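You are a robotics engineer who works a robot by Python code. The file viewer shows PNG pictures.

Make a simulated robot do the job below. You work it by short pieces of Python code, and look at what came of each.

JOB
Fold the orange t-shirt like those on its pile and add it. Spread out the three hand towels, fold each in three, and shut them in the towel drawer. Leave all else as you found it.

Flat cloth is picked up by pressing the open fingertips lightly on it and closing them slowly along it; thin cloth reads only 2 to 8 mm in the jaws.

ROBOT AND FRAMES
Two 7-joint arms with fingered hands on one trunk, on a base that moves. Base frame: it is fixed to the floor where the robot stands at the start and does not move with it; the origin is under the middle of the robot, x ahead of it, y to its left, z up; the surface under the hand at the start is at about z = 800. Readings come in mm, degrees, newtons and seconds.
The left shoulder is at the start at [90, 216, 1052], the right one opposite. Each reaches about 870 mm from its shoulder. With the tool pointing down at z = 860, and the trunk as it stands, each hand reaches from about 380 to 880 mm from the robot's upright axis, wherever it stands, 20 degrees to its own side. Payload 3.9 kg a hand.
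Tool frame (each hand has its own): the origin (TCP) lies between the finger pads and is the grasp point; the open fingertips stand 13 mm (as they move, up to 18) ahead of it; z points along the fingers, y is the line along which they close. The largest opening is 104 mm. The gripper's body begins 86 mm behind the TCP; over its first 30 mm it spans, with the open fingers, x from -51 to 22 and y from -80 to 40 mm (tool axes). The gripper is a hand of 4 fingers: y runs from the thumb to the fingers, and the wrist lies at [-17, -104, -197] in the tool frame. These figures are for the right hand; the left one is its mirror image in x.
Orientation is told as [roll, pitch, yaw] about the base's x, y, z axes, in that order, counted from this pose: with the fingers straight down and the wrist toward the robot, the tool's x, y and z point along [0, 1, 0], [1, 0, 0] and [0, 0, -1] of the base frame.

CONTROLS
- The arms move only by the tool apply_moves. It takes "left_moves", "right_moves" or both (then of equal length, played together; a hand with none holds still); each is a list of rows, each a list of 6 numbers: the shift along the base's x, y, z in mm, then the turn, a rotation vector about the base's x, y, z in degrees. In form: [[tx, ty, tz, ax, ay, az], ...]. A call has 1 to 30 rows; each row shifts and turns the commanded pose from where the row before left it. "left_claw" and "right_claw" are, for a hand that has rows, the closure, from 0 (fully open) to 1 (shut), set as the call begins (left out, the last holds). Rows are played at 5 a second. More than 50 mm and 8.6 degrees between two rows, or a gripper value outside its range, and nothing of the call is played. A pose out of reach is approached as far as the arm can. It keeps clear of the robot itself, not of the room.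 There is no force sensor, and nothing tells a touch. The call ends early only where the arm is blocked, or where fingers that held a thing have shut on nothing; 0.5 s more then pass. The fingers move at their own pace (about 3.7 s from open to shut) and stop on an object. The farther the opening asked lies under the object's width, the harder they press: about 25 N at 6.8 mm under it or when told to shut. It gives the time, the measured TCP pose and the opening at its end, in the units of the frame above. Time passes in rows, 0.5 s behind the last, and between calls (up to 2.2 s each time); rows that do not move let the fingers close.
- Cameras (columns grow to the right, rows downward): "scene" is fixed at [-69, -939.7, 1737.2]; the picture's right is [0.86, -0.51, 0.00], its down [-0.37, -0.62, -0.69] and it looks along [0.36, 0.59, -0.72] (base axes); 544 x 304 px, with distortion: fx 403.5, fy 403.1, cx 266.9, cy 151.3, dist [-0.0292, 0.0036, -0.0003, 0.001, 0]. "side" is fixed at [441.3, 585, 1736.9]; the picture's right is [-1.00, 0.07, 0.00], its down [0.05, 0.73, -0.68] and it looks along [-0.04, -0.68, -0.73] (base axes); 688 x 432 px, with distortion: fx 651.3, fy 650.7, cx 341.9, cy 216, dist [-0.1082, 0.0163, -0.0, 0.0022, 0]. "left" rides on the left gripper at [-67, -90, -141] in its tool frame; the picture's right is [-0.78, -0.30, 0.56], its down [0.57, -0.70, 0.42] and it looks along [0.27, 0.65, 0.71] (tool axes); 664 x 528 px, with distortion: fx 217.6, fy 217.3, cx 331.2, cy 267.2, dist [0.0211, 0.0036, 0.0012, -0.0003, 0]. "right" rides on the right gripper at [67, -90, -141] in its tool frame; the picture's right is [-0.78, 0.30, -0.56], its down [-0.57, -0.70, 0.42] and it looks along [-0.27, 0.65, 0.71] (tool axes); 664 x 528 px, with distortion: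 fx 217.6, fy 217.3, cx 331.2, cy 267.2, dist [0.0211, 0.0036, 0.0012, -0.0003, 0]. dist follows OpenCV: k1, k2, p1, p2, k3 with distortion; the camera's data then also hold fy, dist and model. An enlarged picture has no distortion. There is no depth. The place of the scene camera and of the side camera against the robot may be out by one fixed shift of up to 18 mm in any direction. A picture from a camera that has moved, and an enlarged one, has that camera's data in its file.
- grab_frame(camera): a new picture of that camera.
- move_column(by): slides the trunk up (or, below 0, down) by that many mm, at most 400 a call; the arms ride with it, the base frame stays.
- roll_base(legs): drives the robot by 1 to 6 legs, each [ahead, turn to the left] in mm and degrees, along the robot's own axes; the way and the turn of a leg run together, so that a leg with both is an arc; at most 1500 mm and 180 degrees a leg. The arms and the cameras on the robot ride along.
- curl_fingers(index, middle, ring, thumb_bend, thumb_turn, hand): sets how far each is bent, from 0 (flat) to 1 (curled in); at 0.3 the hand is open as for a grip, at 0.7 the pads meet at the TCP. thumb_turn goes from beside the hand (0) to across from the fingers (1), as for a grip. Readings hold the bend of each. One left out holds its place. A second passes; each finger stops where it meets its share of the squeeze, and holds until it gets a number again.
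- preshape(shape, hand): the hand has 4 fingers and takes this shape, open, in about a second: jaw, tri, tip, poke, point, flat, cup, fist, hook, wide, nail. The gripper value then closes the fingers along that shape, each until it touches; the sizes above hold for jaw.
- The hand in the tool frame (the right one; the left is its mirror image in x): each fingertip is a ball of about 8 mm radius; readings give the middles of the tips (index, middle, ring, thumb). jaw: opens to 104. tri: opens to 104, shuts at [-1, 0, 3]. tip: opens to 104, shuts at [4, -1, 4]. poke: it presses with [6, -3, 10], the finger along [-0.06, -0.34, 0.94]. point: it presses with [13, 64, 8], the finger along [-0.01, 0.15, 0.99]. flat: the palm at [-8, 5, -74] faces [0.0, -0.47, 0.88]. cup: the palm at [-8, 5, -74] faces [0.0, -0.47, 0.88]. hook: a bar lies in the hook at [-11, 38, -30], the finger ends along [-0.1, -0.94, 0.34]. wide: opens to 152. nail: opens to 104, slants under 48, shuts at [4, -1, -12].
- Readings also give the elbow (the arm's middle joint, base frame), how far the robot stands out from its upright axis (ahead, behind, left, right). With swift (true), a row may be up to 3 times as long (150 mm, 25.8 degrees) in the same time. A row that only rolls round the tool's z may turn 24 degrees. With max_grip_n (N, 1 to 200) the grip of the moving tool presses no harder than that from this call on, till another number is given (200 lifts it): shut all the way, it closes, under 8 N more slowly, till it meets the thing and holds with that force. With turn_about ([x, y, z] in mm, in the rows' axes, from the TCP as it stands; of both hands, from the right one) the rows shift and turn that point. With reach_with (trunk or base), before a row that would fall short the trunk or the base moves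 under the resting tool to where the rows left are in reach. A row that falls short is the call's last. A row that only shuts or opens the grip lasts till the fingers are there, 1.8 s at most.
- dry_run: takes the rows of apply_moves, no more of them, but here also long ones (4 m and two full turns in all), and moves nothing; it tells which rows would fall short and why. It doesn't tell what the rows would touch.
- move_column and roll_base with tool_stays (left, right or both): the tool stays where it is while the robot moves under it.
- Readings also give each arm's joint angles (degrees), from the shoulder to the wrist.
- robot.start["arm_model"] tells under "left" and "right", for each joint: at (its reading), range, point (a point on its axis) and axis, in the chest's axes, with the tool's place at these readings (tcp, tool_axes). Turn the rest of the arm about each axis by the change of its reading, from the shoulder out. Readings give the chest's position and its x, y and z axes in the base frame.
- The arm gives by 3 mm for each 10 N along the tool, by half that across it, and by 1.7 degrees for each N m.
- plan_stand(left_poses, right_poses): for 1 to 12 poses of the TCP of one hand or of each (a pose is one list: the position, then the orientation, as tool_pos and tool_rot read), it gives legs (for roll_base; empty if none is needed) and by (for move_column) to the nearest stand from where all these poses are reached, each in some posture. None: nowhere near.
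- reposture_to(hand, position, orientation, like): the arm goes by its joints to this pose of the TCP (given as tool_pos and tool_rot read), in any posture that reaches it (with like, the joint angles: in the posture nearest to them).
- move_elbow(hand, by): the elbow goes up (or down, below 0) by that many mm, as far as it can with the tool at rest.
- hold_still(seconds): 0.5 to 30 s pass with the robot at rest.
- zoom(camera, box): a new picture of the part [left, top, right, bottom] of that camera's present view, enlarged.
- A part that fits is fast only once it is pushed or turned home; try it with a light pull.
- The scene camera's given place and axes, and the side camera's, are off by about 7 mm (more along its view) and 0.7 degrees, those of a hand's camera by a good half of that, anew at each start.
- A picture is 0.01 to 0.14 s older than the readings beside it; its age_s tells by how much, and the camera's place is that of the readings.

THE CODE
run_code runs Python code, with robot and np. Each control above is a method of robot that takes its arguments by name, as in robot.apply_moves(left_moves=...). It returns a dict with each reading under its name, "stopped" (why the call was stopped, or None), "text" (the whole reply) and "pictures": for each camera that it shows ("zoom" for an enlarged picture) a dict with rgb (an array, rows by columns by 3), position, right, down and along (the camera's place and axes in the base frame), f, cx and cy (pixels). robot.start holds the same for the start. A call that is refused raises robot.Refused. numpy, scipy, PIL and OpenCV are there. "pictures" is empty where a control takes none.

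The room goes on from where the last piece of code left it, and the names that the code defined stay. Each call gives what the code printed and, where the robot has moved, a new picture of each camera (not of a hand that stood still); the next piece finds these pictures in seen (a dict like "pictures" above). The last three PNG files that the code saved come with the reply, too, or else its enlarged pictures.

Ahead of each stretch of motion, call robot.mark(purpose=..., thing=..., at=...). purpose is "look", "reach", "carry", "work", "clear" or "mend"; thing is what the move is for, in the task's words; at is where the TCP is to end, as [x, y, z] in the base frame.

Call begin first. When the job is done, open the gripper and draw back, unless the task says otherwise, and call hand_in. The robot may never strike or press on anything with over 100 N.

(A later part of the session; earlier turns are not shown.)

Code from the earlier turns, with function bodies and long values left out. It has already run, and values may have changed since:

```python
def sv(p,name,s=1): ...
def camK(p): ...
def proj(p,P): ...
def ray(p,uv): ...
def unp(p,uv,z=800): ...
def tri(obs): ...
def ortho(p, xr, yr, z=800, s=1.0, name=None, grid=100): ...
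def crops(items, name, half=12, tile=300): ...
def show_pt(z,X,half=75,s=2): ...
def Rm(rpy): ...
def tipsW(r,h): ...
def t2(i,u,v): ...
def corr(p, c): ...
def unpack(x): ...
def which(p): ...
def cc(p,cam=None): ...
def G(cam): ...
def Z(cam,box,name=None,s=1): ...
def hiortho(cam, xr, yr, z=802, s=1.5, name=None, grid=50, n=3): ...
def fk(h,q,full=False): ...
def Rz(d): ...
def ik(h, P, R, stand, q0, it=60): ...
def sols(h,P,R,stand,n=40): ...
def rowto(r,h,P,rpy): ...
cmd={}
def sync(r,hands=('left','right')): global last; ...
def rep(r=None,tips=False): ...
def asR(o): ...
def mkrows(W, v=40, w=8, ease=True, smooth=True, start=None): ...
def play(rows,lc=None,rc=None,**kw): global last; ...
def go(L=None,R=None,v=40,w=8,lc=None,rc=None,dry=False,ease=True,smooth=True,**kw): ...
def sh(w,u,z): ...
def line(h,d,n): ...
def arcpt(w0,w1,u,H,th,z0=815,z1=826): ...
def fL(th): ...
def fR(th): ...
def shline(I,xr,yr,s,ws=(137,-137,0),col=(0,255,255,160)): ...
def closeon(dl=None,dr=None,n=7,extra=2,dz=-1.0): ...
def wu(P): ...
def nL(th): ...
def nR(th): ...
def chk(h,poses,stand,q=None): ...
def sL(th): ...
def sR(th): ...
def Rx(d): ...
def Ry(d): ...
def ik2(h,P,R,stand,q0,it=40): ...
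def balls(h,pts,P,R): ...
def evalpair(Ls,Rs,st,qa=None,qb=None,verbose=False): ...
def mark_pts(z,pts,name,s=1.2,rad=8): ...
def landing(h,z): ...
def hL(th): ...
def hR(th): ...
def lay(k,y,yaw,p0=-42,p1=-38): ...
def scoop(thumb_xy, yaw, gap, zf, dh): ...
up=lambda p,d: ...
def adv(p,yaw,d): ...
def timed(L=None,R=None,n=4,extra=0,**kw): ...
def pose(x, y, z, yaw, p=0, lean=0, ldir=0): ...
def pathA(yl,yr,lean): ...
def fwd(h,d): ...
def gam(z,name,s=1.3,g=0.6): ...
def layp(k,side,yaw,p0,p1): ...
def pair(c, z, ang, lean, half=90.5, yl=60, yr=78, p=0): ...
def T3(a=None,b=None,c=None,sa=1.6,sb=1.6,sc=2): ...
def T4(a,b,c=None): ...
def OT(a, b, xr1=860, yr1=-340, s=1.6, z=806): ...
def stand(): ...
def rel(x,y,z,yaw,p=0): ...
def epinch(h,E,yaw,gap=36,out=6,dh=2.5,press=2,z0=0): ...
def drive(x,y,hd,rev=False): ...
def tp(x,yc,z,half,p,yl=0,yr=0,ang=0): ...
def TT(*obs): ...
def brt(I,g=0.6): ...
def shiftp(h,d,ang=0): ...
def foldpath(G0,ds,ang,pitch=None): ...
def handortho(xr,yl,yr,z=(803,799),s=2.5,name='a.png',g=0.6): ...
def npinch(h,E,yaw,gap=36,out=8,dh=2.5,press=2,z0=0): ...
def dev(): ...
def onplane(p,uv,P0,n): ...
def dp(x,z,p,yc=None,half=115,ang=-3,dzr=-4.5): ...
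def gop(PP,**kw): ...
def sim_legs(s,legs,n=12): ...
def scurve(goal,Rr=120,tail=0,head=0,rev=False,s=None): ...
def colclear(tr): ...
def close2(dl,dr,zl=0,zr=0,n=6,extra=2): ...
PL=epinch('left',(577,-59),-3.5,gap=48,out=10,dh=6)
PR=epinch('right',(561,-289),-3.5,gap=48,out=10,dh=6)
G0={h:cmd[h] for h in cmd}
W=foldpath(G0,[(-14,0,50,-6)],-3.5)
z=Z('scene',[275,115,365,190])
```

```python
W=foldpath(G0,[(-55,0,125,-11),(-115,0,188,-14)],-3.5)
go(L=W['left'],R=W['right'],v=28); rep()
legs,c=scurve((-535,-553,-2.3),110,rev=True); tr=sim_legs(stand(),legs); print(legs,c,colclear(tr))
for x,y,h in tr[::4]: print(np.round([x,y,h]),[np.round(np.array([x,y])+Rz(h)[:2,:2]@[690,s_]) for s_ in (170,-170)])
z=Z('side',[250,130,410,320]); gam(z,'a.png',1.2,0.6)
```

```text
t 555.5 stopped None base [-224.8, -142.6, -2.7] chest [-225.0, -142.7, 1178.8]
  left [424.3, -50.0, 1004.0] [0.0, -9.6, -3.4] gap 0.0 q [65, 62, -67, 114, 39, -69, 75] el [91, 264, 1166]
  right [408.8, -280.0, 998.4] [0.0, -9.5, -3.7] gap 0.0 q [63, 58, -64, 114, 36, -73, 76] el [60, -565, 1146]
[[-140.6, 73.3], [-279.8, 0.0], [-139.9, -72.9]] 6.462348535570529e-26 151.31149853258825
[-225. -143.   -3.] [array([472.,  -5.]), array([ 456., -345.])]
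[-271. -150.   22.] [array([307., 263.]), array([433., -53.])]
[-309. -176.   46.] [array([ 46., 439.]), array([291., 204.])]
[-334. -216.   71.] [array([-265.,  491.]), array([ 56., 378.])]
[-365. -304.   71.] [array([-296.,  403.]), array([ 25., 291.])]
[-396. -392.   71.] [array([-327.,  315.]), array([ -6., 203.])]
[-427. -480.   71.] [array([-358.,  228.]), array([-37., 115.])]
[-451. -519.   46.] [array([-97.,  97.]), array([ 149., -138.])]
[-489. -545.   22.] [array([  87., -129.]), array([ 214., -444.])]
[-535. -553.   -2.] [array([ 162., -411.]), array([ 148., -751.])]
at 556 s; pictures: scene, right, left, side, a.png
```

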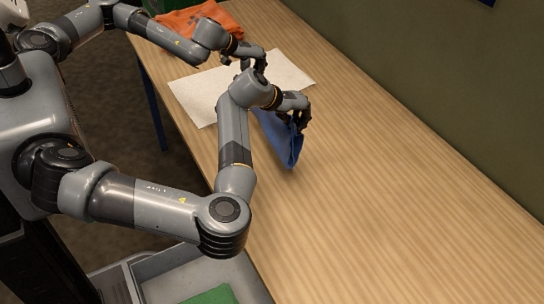

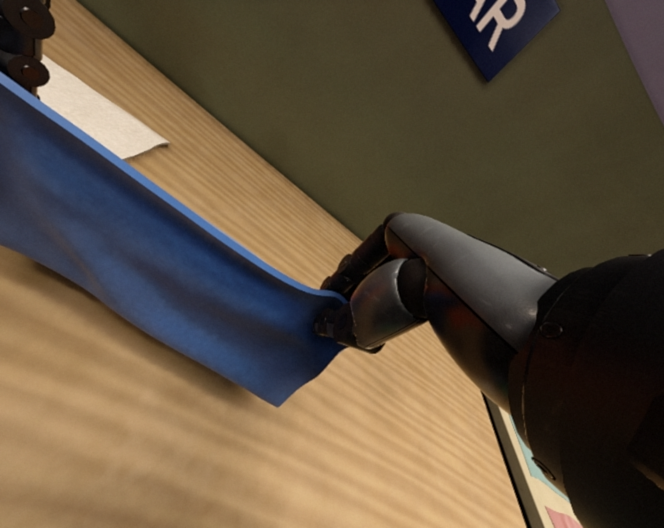

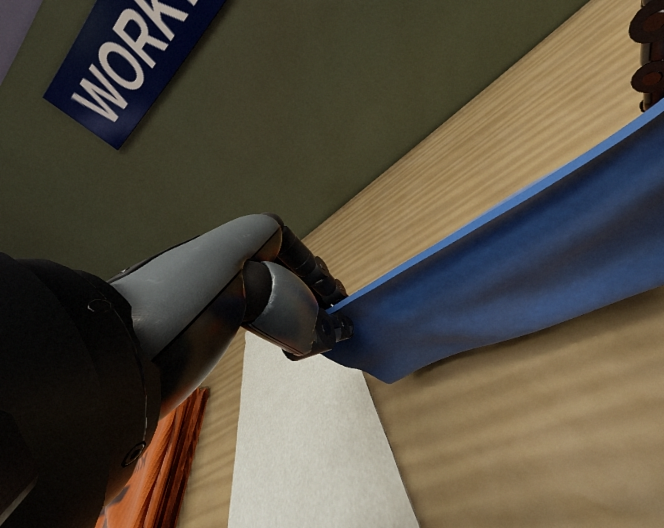

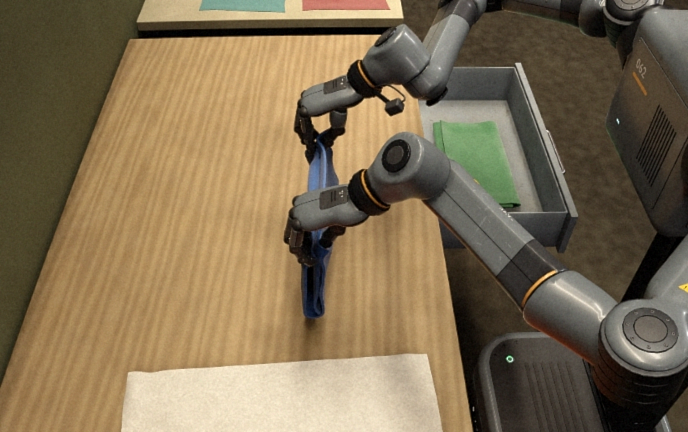

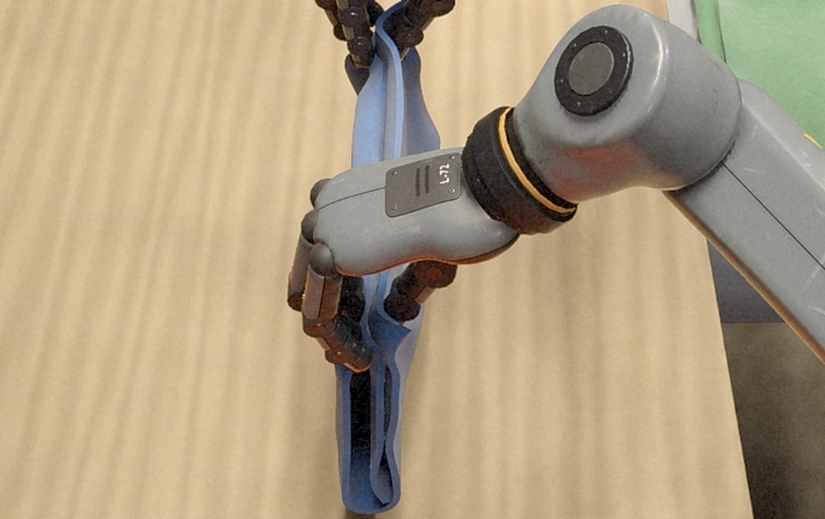

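```python
r=robot.roll_base(legs=legs); sync(r); rep()
z=Z('side',[400,20,580,200]); gam(z,'a.png',1.2,0.6)
z2=Z('scene',[130,180,310,304]); gam(z2,'b.png',1.4,0.7)
```

```text
t 565.0 stopped None base [-535.7, -555.2, -0.8] chest [-535.6, -557.2, 1181.8]
  left [110.8, -445.9, 1003.8] [0.0, -9.5, -1.8] gap 0.0 q [65, 62, -67, 114, 38, -68, 75] el [-231, -142, 1168]
  right [102.1, -675.9, 998.6] [0.1, -9.6, -2.1] gap 0.0 q [62, 58, -64, 114, 35, -73, 76] el [-238, -971, 1147]
at 565 s; pictures: scene, right, left, side, a.png, b.png
```

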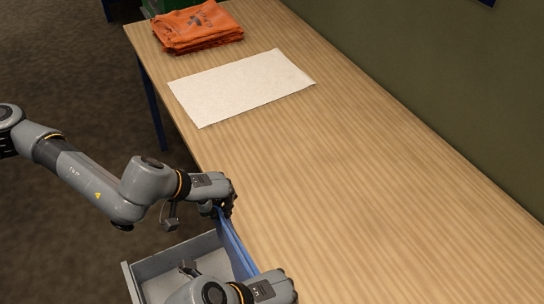

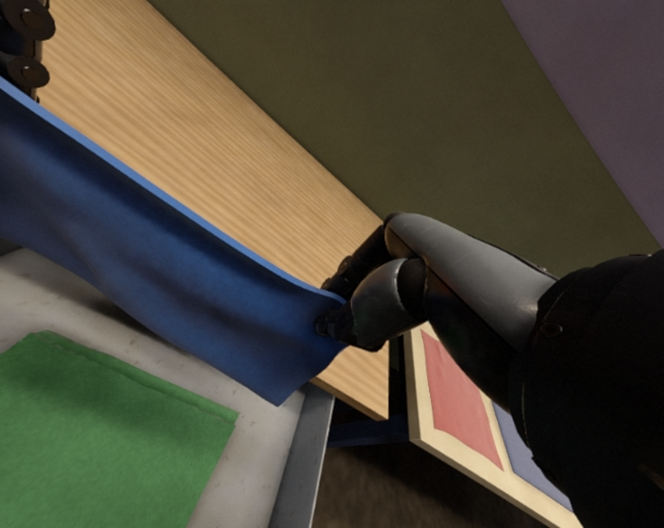

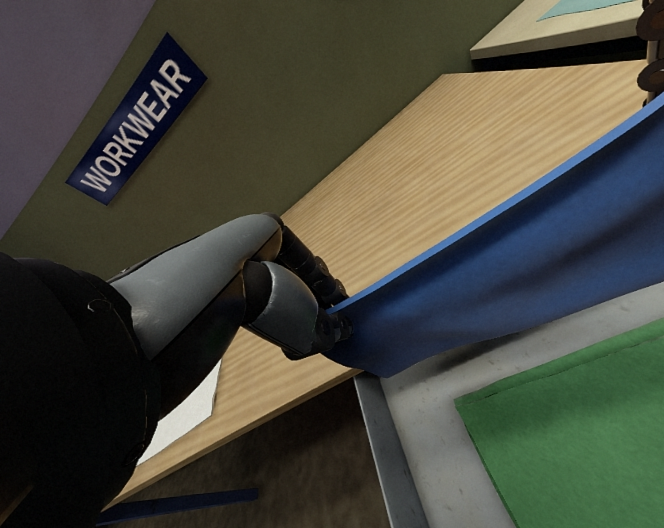

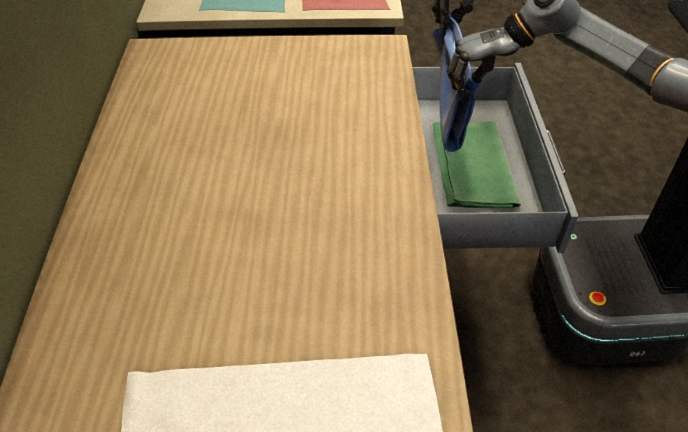

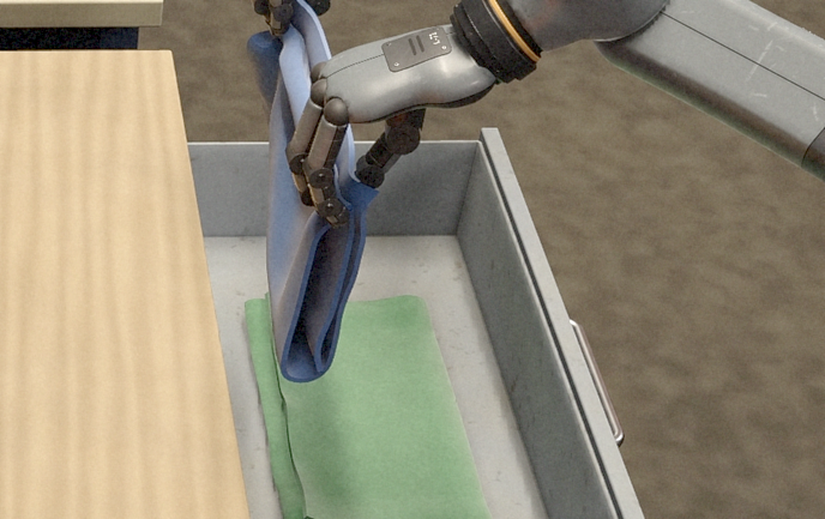

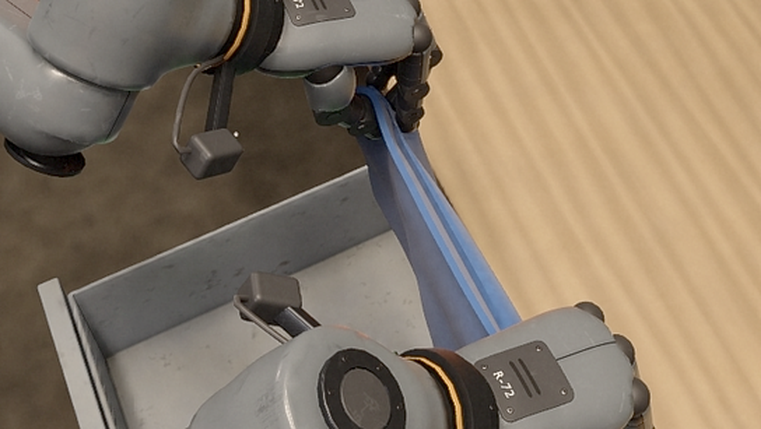

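```python
for uv in [(303,380),(282,365),(330,365)]: print(onplane(z,np.array(uv)/1.2,[0,-411,0],np.array([0,1,0.])).round())
pr=G('right'); pl=G('left')
print('right end',onplane(pr,(277,406),[0,-710,0],np.array([0,1,0.])).round(),'left end',onplane(pl,(387,377),[0,-411,0],np.array([0,1,0.])).round())
for uvl in [(500,340),(600,305)]:
    print([onplane(pl,uvl,[0,0,zz],np.array([0,0,1.])).round() for zz in (850,865,880)])
for uvr in [(150,330),(60,275)]:
    print([onplane(pr,uvr,[0,0,zz],np.array([0,0,1.])).round() for zz in (850,865,880)])
```

```text
[ 124. -411.  863.]
[ 141. -411.  879.]
[ 106. -411.  877.]
right end [  62. -710.  875.] left end [ 111. -411.  849.]
[array([  89., -540.,  850.]), array([  84., -539.,  865.]), array([  80., -537.,  880.])]
[array([  79., -621.,  850.]), array([  75., -615.,  865.]), array([  71., -609.,  880.])]
[array([  87., -565.,  850.]), array([  82., -567.,  865.]), array([  76., -569.,  880.])]
[array([  99., -478.,  850.]), array([  94., -485.,  865.]), array([  88., -492.,  880.])]
at 565 s; pictures: none, as the robot has not moved
```

```python
PP=[dp(15,950,-10,ang=1),dp(-52,875,-10,ang=3),dp(-54,818,-10,ang=3),dp(-6,782,-11,ang=1),dp(40,732,-9,ang=-2),dp(55,705,-6,ang=-3)]
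gop(PP,v=26,dry=True)
gop(PP,v=26); rep(); dev()
z=Z('side',[410,60,590,240]); gam(z,'a.png',1.2,0.7)
hiortho('side',(-200,200),(-850,-330),678,1.6,'b.png',50,3)
```

```text
19 rows: every row is in reach
left fingertips at the last pose, as now bent (base frame): [[65.0, -483.0, 701.0], [68.0, -465.0, 701.0], [63.0, -447.0, 705.0], [47.0, -474.0, 701.0]]
right fingertips at the last pose, as now bent (base frame): [[54.0, -698.0, 696.0], [54.0, -716.0, 695.0], [48.0, -734.0, 701.0], [37.0, -706.0, 696.0]]
t 569.7 stopped None base [-535.7, -555.2, -0.8] chest [-535.8, -556.8, 1181.3]
  left [61.0, -475.6, 705.4] [0.1, -6.2, -2.9] gap 0.0 q [48, 43, -89, 89, 5, -50, 97] el [-239, -195, 1042]
  right [50.0, -704.1, 701.2] [0.0, -6.1, -2.9] gap 0.0 q [38, 46, -78, 91, 2, -51, 92] el [-290, -952, 1021]
{'left': array([-0. ,  0. ,  0.4]), 'right': array([1. , 1.2, 0.7])}
at 570 s; pictures: scene, right, left, side, a.png, b.png
```

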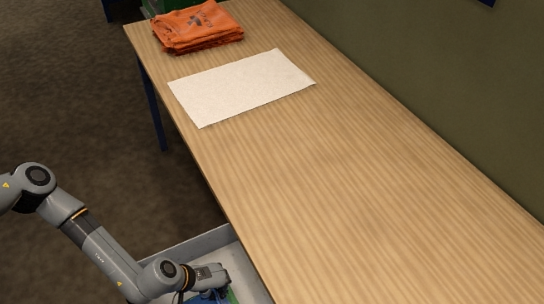

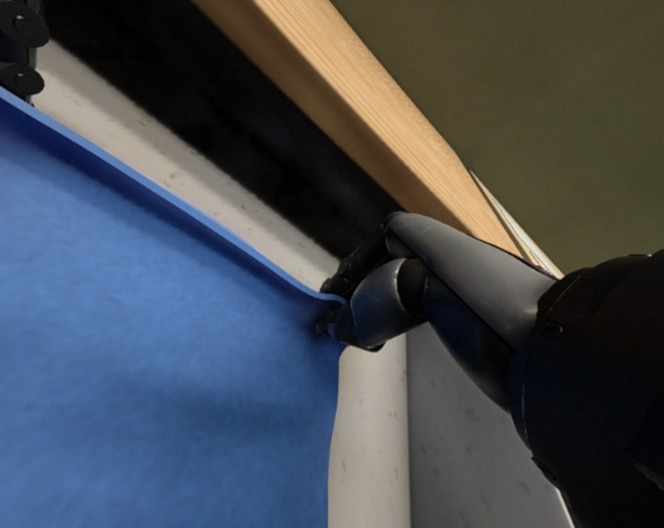

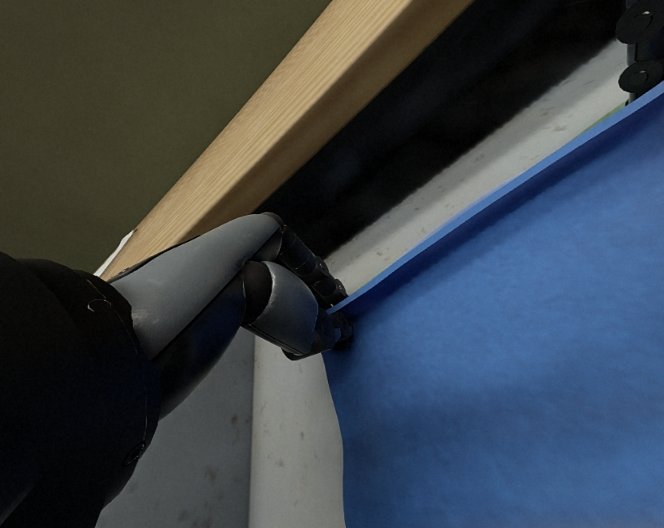

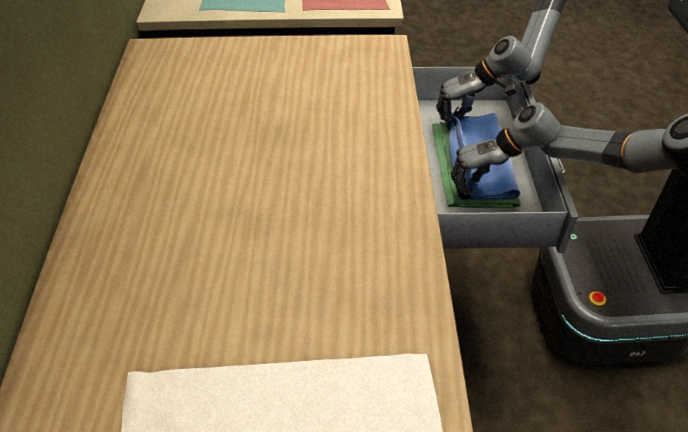

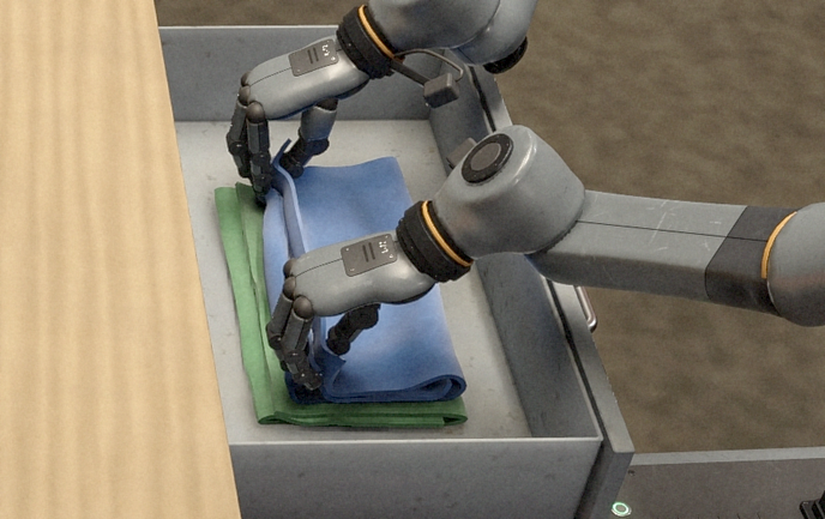

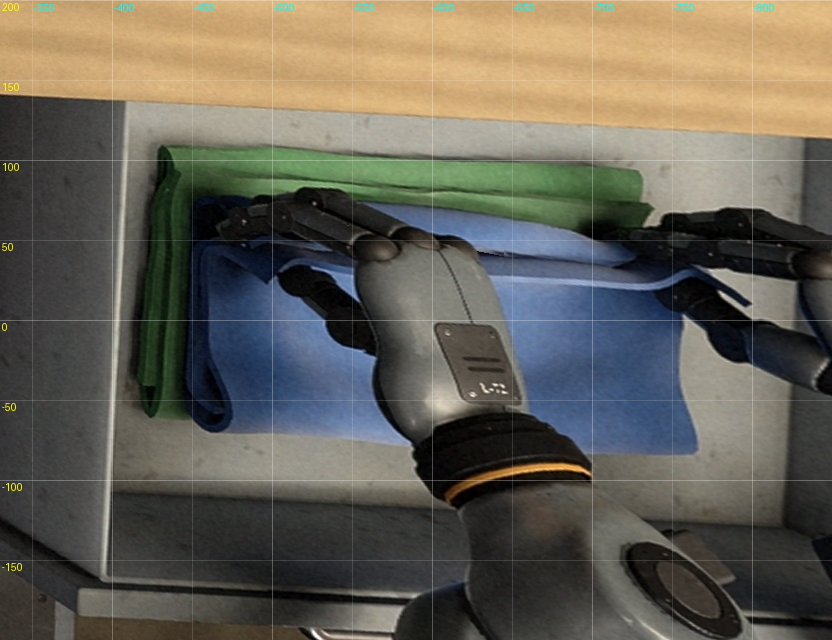

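```python
robot.mark(purpose='clear',thing='folded blue hand towel',at=[50,-590,810])
play({h:line(h,fwd(h,16)+[0,0,0],7) for h in ('left','right')},lc=1-42/104,rc=1-42/104)
gop([dp(70,748,-6),dp(50,815,-6)],v=30); rep()
z=Z('side',[410,80,570,240]); gam(z,'a.png',1.2,0.7)
hiortho('side',(-200,200),(-850,-330),682,1.6,'b.png',50,3)
handortho((-130,150),(-640,-380),(-800,-540),(686,682),2.2,'c.png')
```

```text
t 573.1 stopped None base [-535.7, -555.2, -0.8] chest [-535.4, -556.9, 1181.7]
  left [56.5, -474.8, 815.1] [0.1, -6.2, -2.9] gap 42.2 q [55, 53, -84, 108, 16, -60, 91] el [-234, -161, 1097]
  right [45.0, -704.9, 810.5] [0.0, -6.1, -3.0] gap 43.5 q [43, 56, -74, 110, 13, -62, 86] el [-287, -986, 1071]
at 573 s; pictures: scene, right, left, side, a.png, b.png, c.png
```

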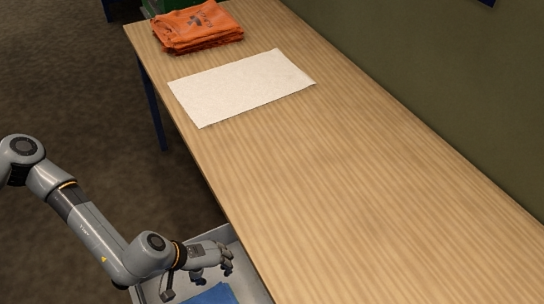

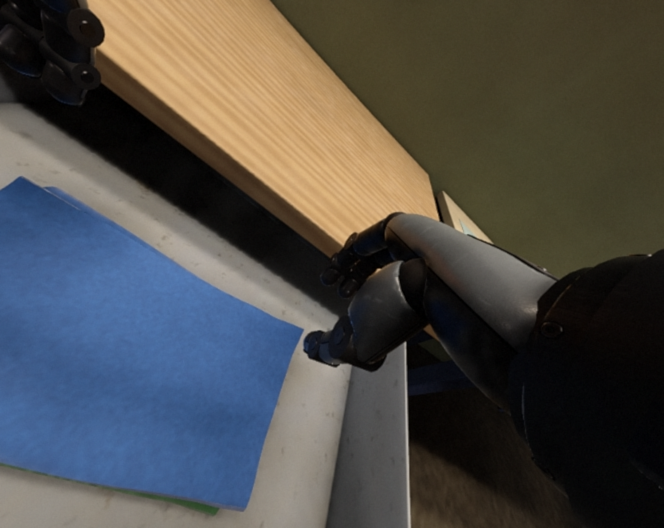

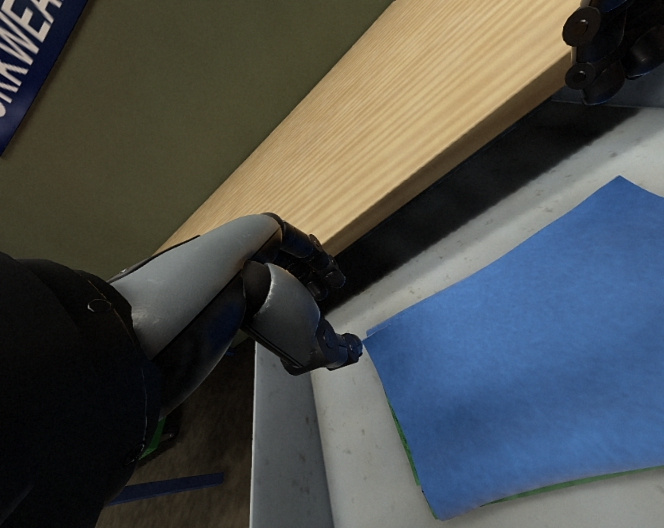

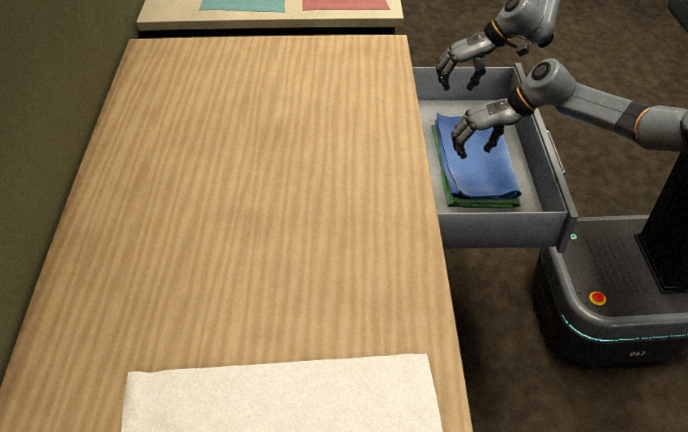

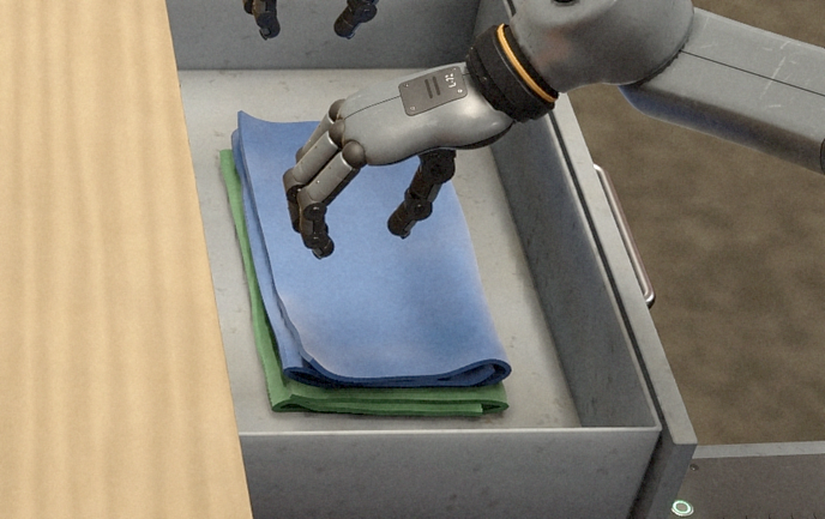

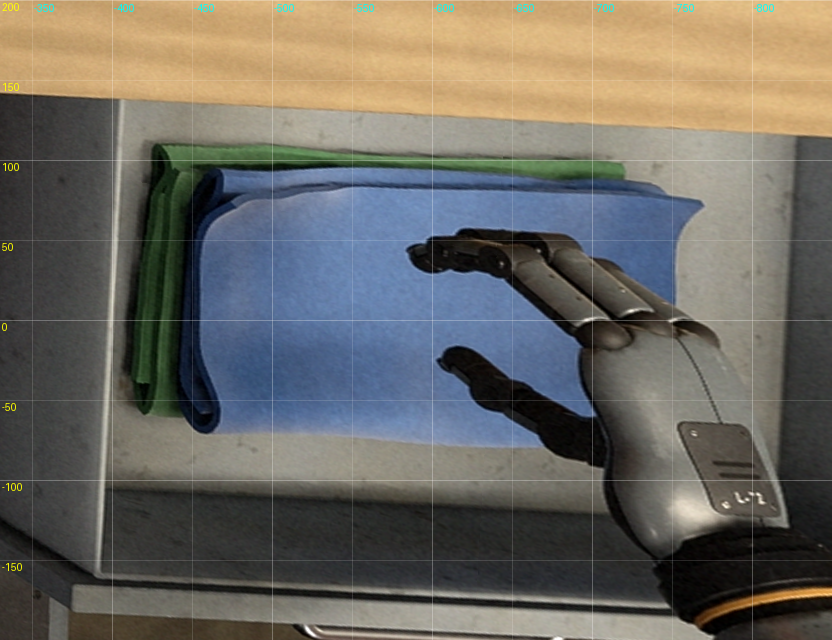

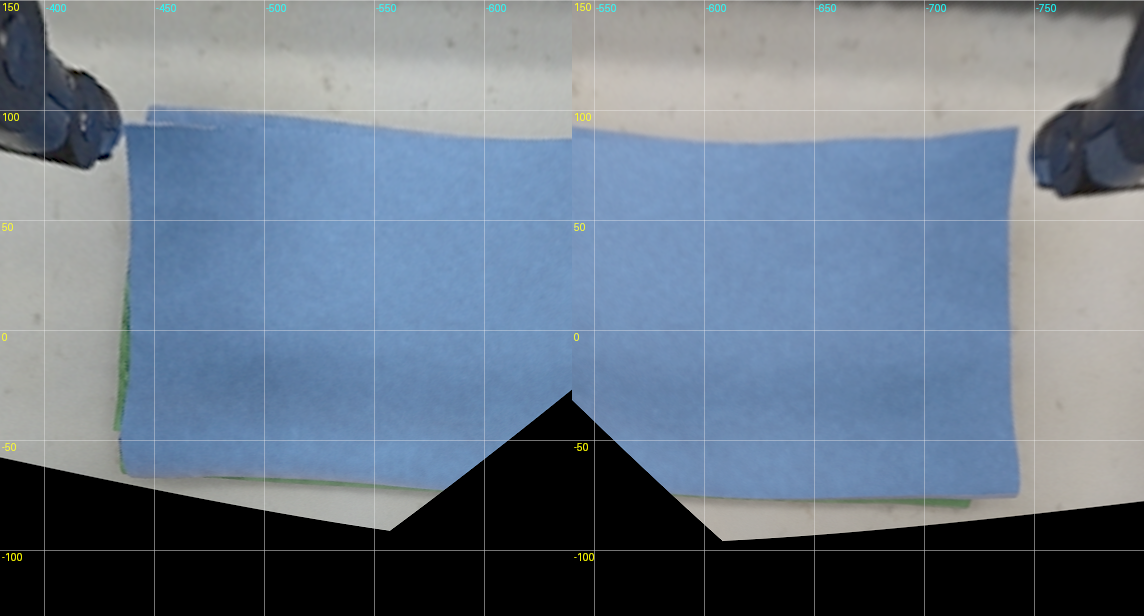

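```python
legs,c=scurve((-27,186,0),120,tail=190); tr=sim_legs(stand(),legs); print(legs,c,colclear(tr))
for x,y,h in tr[::4]: print(np.round([x,y,h]),[np.round(np.array([x,y])+Rz(h)[:2,:2]@[690,s_]) for s_ in (160,-160)])
PP=[dp(55,880,-5),dp(100,950,-5,yc=-564,ang=-0.8)]
gop(PP,v=35,dry=True);
```

```text
[[172.5, 82.4], [542.3, 0.0], [170.8, -81.6], [190.0, 0.0]] 2.306503069121403e-25 152.13662694036262
[-536. -555.   -1.] [array([ 156., -405.]), array([ 152., -725.])]
[-480. -542.   27.] [array([ 65., -90.]), array([ 208., -376.])]
[-437. -506.   54.] [array([-162.,  147.]), array([ 97., -40.])]
[-415. -453.   82.] [array([-473.,  253.]), array([-156.,  206.])]
[-389. -274.   82.] [array([-446.,  432.]), array([-130.,  385.])]
[-363.  -95.   82.] [array([-420.,  611.]), array([-103.,  564.])]
[-336.   84.   82.] [array([-394.,  790.]), array([-77., 743.])]
[-315.  136.   54.] [array([-43., 790.]), array([217., 604.])]
[-272.  173.   27.] [array([268., 631.]), array([415., 346.])]
[-218.  186.    0.] [array([472., 346.]), array([472.,  26.])]
[-154.  186.    0.] [array([536., 346.]), array([536.,  26.])]
[-91. 186.   0.] [array([599., 346.]), array([599.,  26.])]
[-28. 186.   0.] [array([662., 346.]), array([662.,  26.])]
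6 rows: every row is in reach
left fingertips at the last pose, as now bent (base frame): [[131.0, -458.0, 949.0], [131.0, -438.0, 949.0], [131.0, -417.0, 952.0], [72.0, -448.0, 945.0]]
right fingertips at the last pose, as now bent (base frame): [[128.0, -670.0, 944.0], [128.0, -689.0, 944.0], [127.0, -710.0, 948.0], [69.0, -678.0, 940.0]]
at 573 s; pictures: scene, side
```

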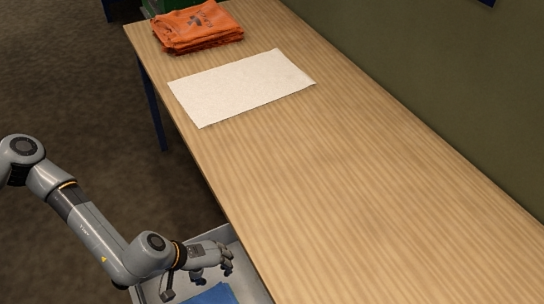

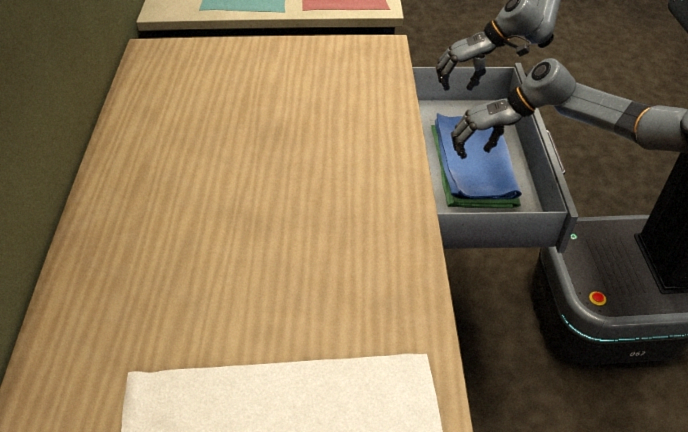

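```python
robot.mark(purpose='reach',thing='white hand towel: far edge',at=[720,182,815])
gop(PP,v=35,lc=1-36/104,rc=1-36/104)
r=robot.roll_base(legs=legs); sync(r); rep()
handortho((600,800),(150,390),(-20,220),(806,802))
hiortho('scene',(150,850),(-50,650),804,1.1,'b.png',50,3)
```

```text
t 587.1 stopped None base [-42.0, 192.6, 0.3] chest [-46.8, 192.5, 1181.3]
  left [588.0, 316.9, 950.3] [0.0, -5.1, 0.7] gap 36.5 q [68, 61, -77, 112, 39, -65, 80] el [254, 610, 1171]
  right [590.7, 87.3, 945.7] [-0.1, -5.1, 0.4] gap 35.0 q [60, 56, -67, 110, 36, -70, 75] el [260, -211, 1131]
at 587 s; pictures: scene, right, left, side, a.png, b.png
```

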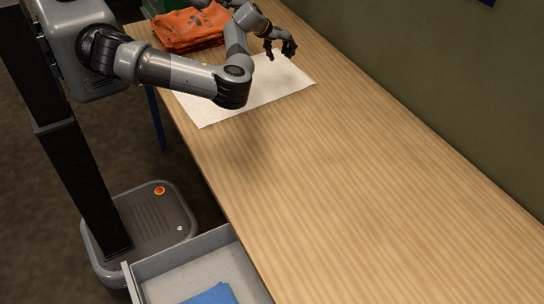

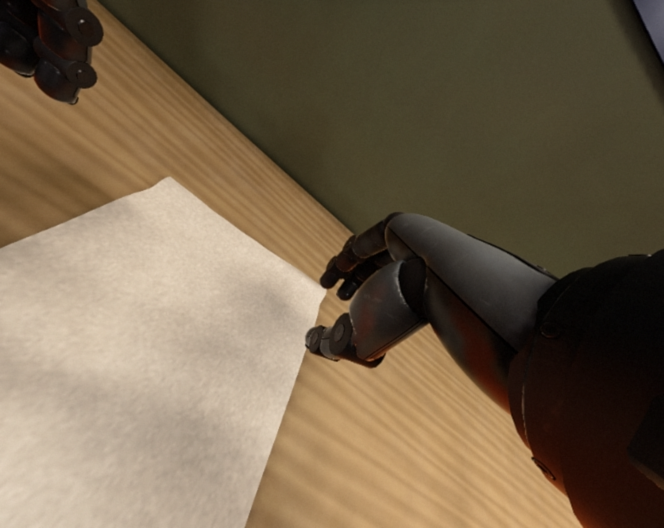

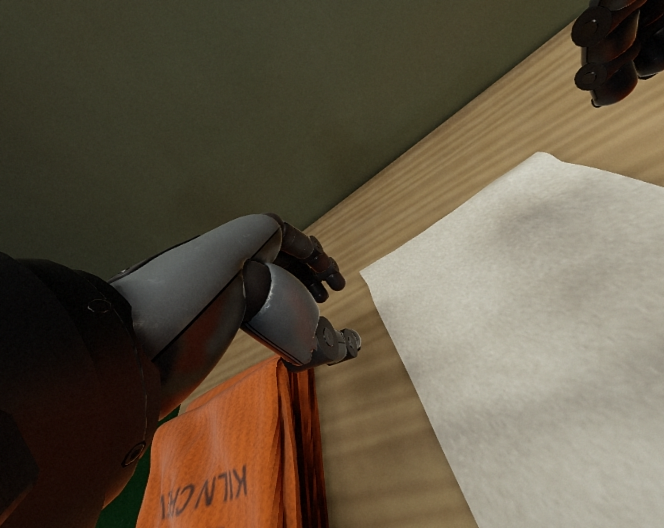

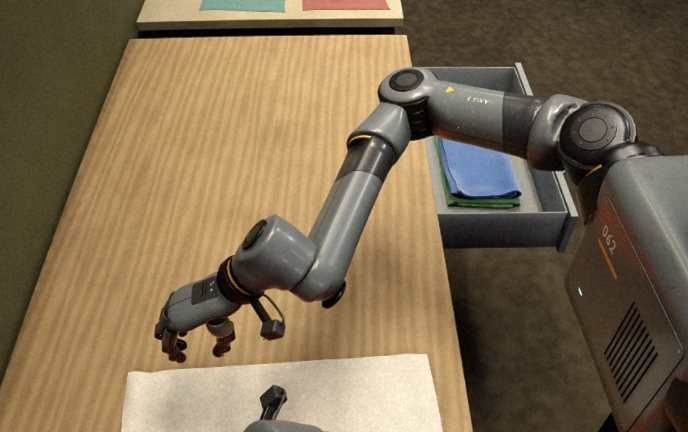

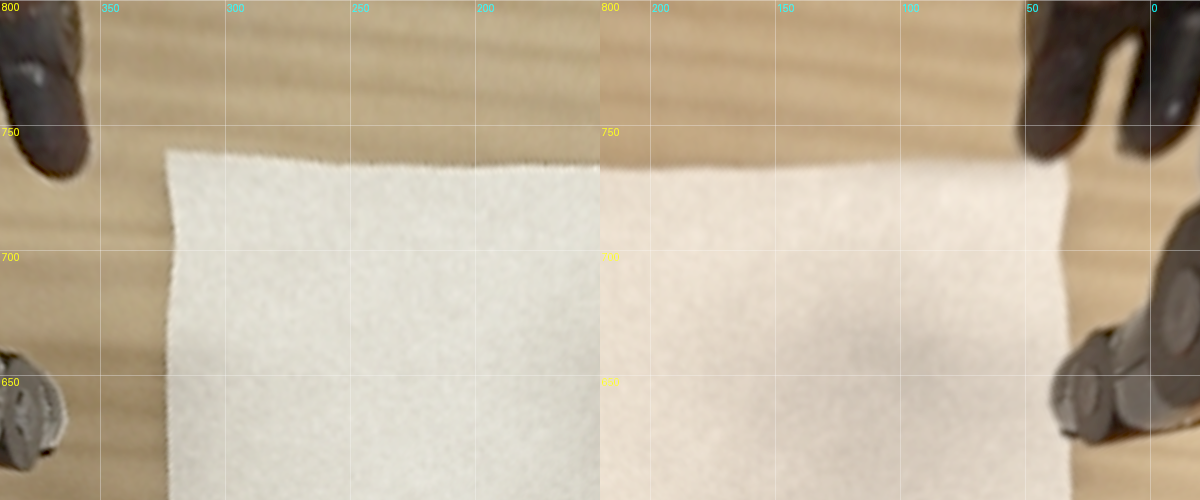

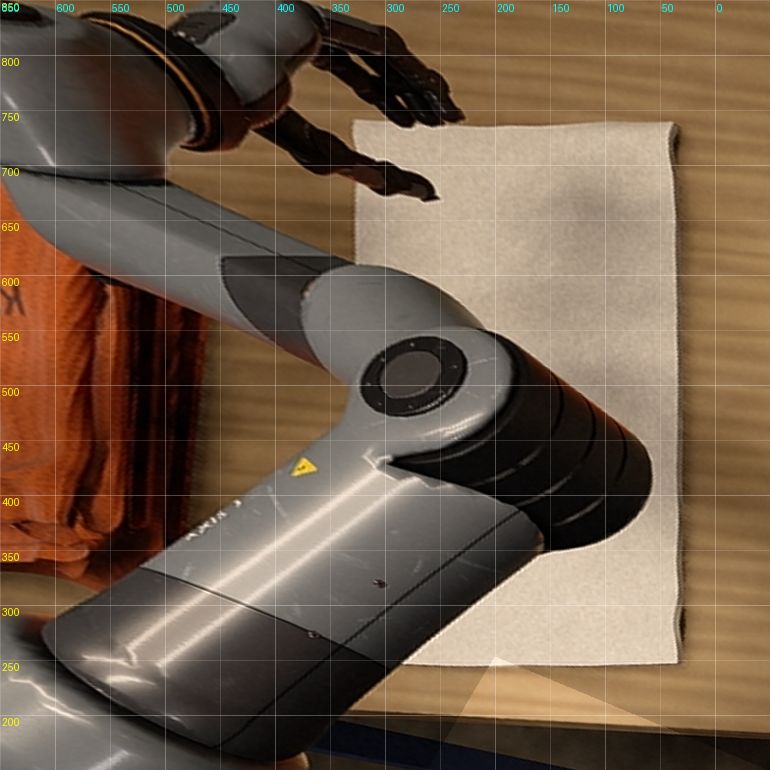

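```python
PL=epinch('left',(738,292),0,out=9); PR=epinch('right',(737,64),0,out=9)
go(L=[up(PL,26),PL],R=[up(PR,26),up(PR,-1)],v=28,dry=True)
go(L=[up(PL,26),PL],R=[up(PR,26),up(PR,-1)],v=28); rep(); dev()
```

```text
9 rows: every row is in reach
left fingertips at the last pose, as now bent (base frame): [[746.0, 283.0, 810.0], [747.0, 303.0, 810.0], [747.0, 324.0, 813.0], [695.0, 292.0, 813.0]]
right fingertips at the last pose, as now bent (base frame): [[746.0, 73.0, 804.0], [746.0, 53.0, 805.0], [746.0, 32.0, 808.0], [694.0, 64.0, 807.0]]
t 589.3 stopped None base [-42.0, 192.6, 0.3] chest [-47.7, 192.3, 1181.7]
  left [720.8, 292.5, 817.5] [0.2, 1.5, -0.2] gap 36.8 q [70, 25, -82, 51, 53, -46, 56] el [315, 455, 1105]
  right [719.8, 64.3, 811.3] [0.1, 1.3, 0.2] gap 35.2 q [64, 29, -73, 54, 48, -47, 52] el [307, -90, 1088]
{'left': array([-0.3,  0.5,  2.7]), 'right': array([-0.3,  0.3,  2. ])}
at 589 s; pictures: scene, right, left, side
```

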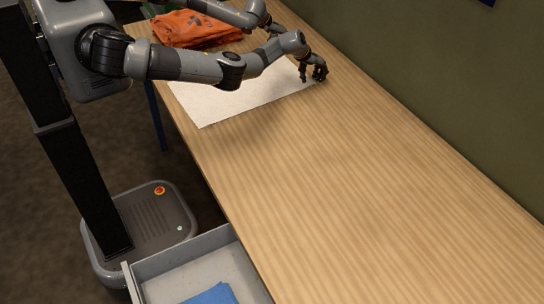

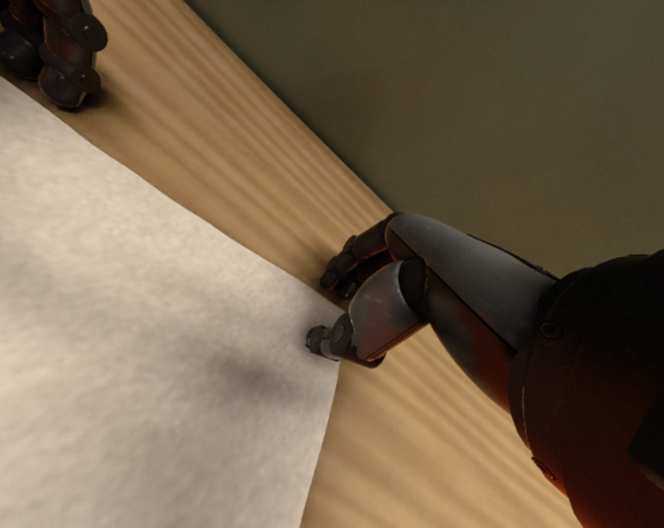

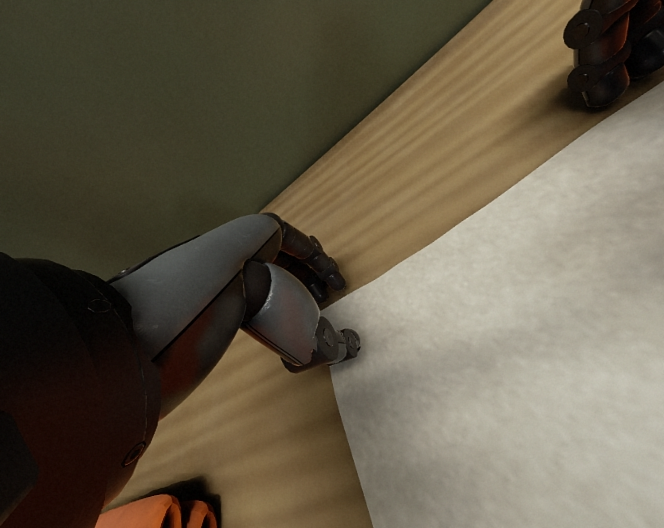

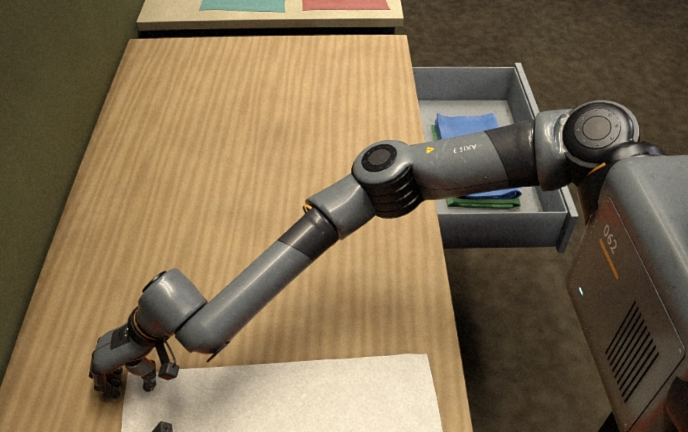

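```python
close2(-8,-8,-0.5,-1)
robot.mark(purpose='work',thing='white hand towel: first fold',at=[464,180,825])
G0={h:cmd[h] for h in cmd}
W=foldpath(G0,[(-22,0,55)],0); go(L=W['left'],R=W['right'],v=22); rep()
```

```text
t 592.7 stopped None base [-42.0, 192.6, 0.3] chest [-46.0, 192.5, 1182.1]
  left [691.6, 292.0, 869.3] [0.2, 1.4, -0.1] gap 0.0 q [71, 37, -80, 72, 50, -54, 64] el [309, 507, 1133]
  right [690.8, 63.5, 863.0] [0.2, 1.3, 0.1] gap 0.0 q [63, 40, -71, 74, 46, -56, 58] el [297, -141, 1108]
at 593 s; pictures: scene, right, left, side
```

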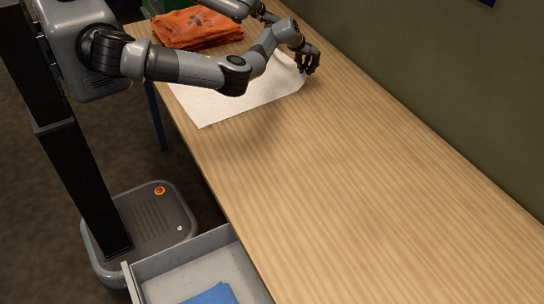

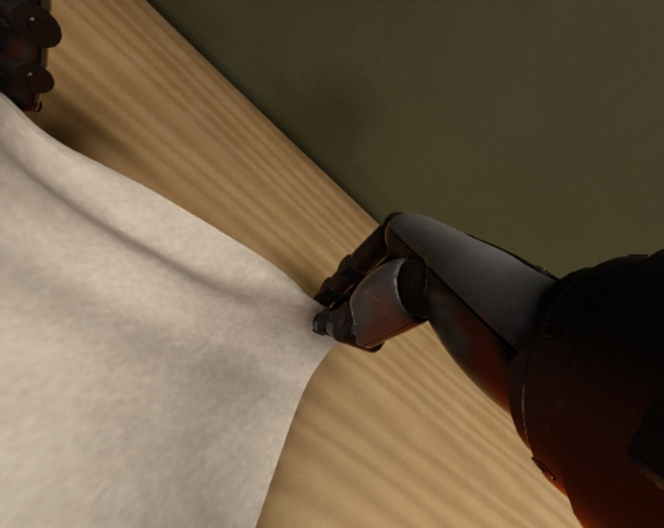

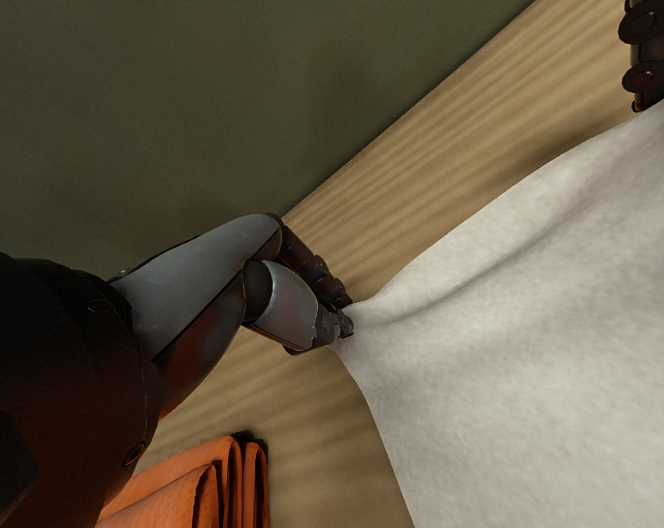

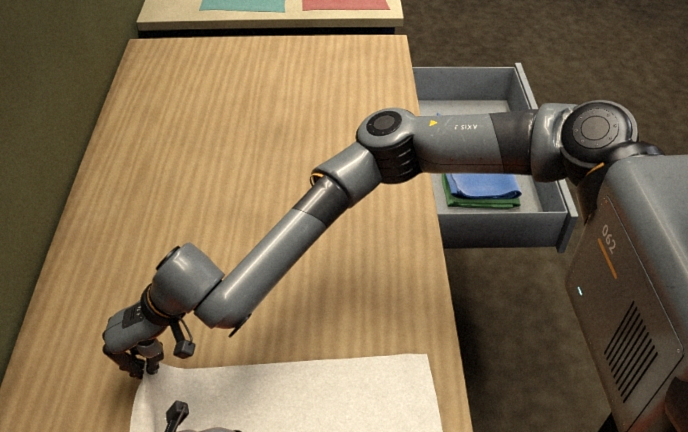

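```python
W=foldpath(G0,[(-70,0,100,-4),(-130,0,112,-8),(-204,0,62,-8),(-246,0,13,-6)],-0.7)
go(L=W['left'],R=W['right'],v=28,dry=True)
go(L=W['left'],R=W['right'],v=28); rep()
hiortho('scene',(200,700),(-20,400),810,1.6,'b.png',50,3)
handortho((380,640),(150,390),(-20,220),(814,810),2.2,'c.png',1.0)
```

```text
12 rows: every row is in reach
left fingertips at the last pose, as now bent (base frame): [[473.0, 288.0, 823.0], [472.0, 306.0, 822.0], [468.0, 324.0, 826.0], [455.0, 296.0, 822.0]]
right fingertips at the last pose, as now bent (base frame): [[471.0, 74.0, 818.0], [472.0, 56.0, 818.0], [467.0, 38.0, 821.0], [455.0, 66.0, 817.0]]
t 596.0 stopped None base [-41.9, 192.6, 0.3] chest [-45.9, 192.5, 1181.9]
  left [467.6, 294.8, 827.1] [0.0, -4.6, 0.1] gap 0.0 q [52, 60, -86, 124, 13, -69, 96] el [222, 624, 1106]
  right [466.7, 67.5, 821.4] [0.0, -4.7, -0.2] gap 0.0 q [39, 62, -75, 124, 10, -68, 89] el [189, -252, 1078]
at 596 s; pictures: scene, right, left, side, b.png, c.png
```

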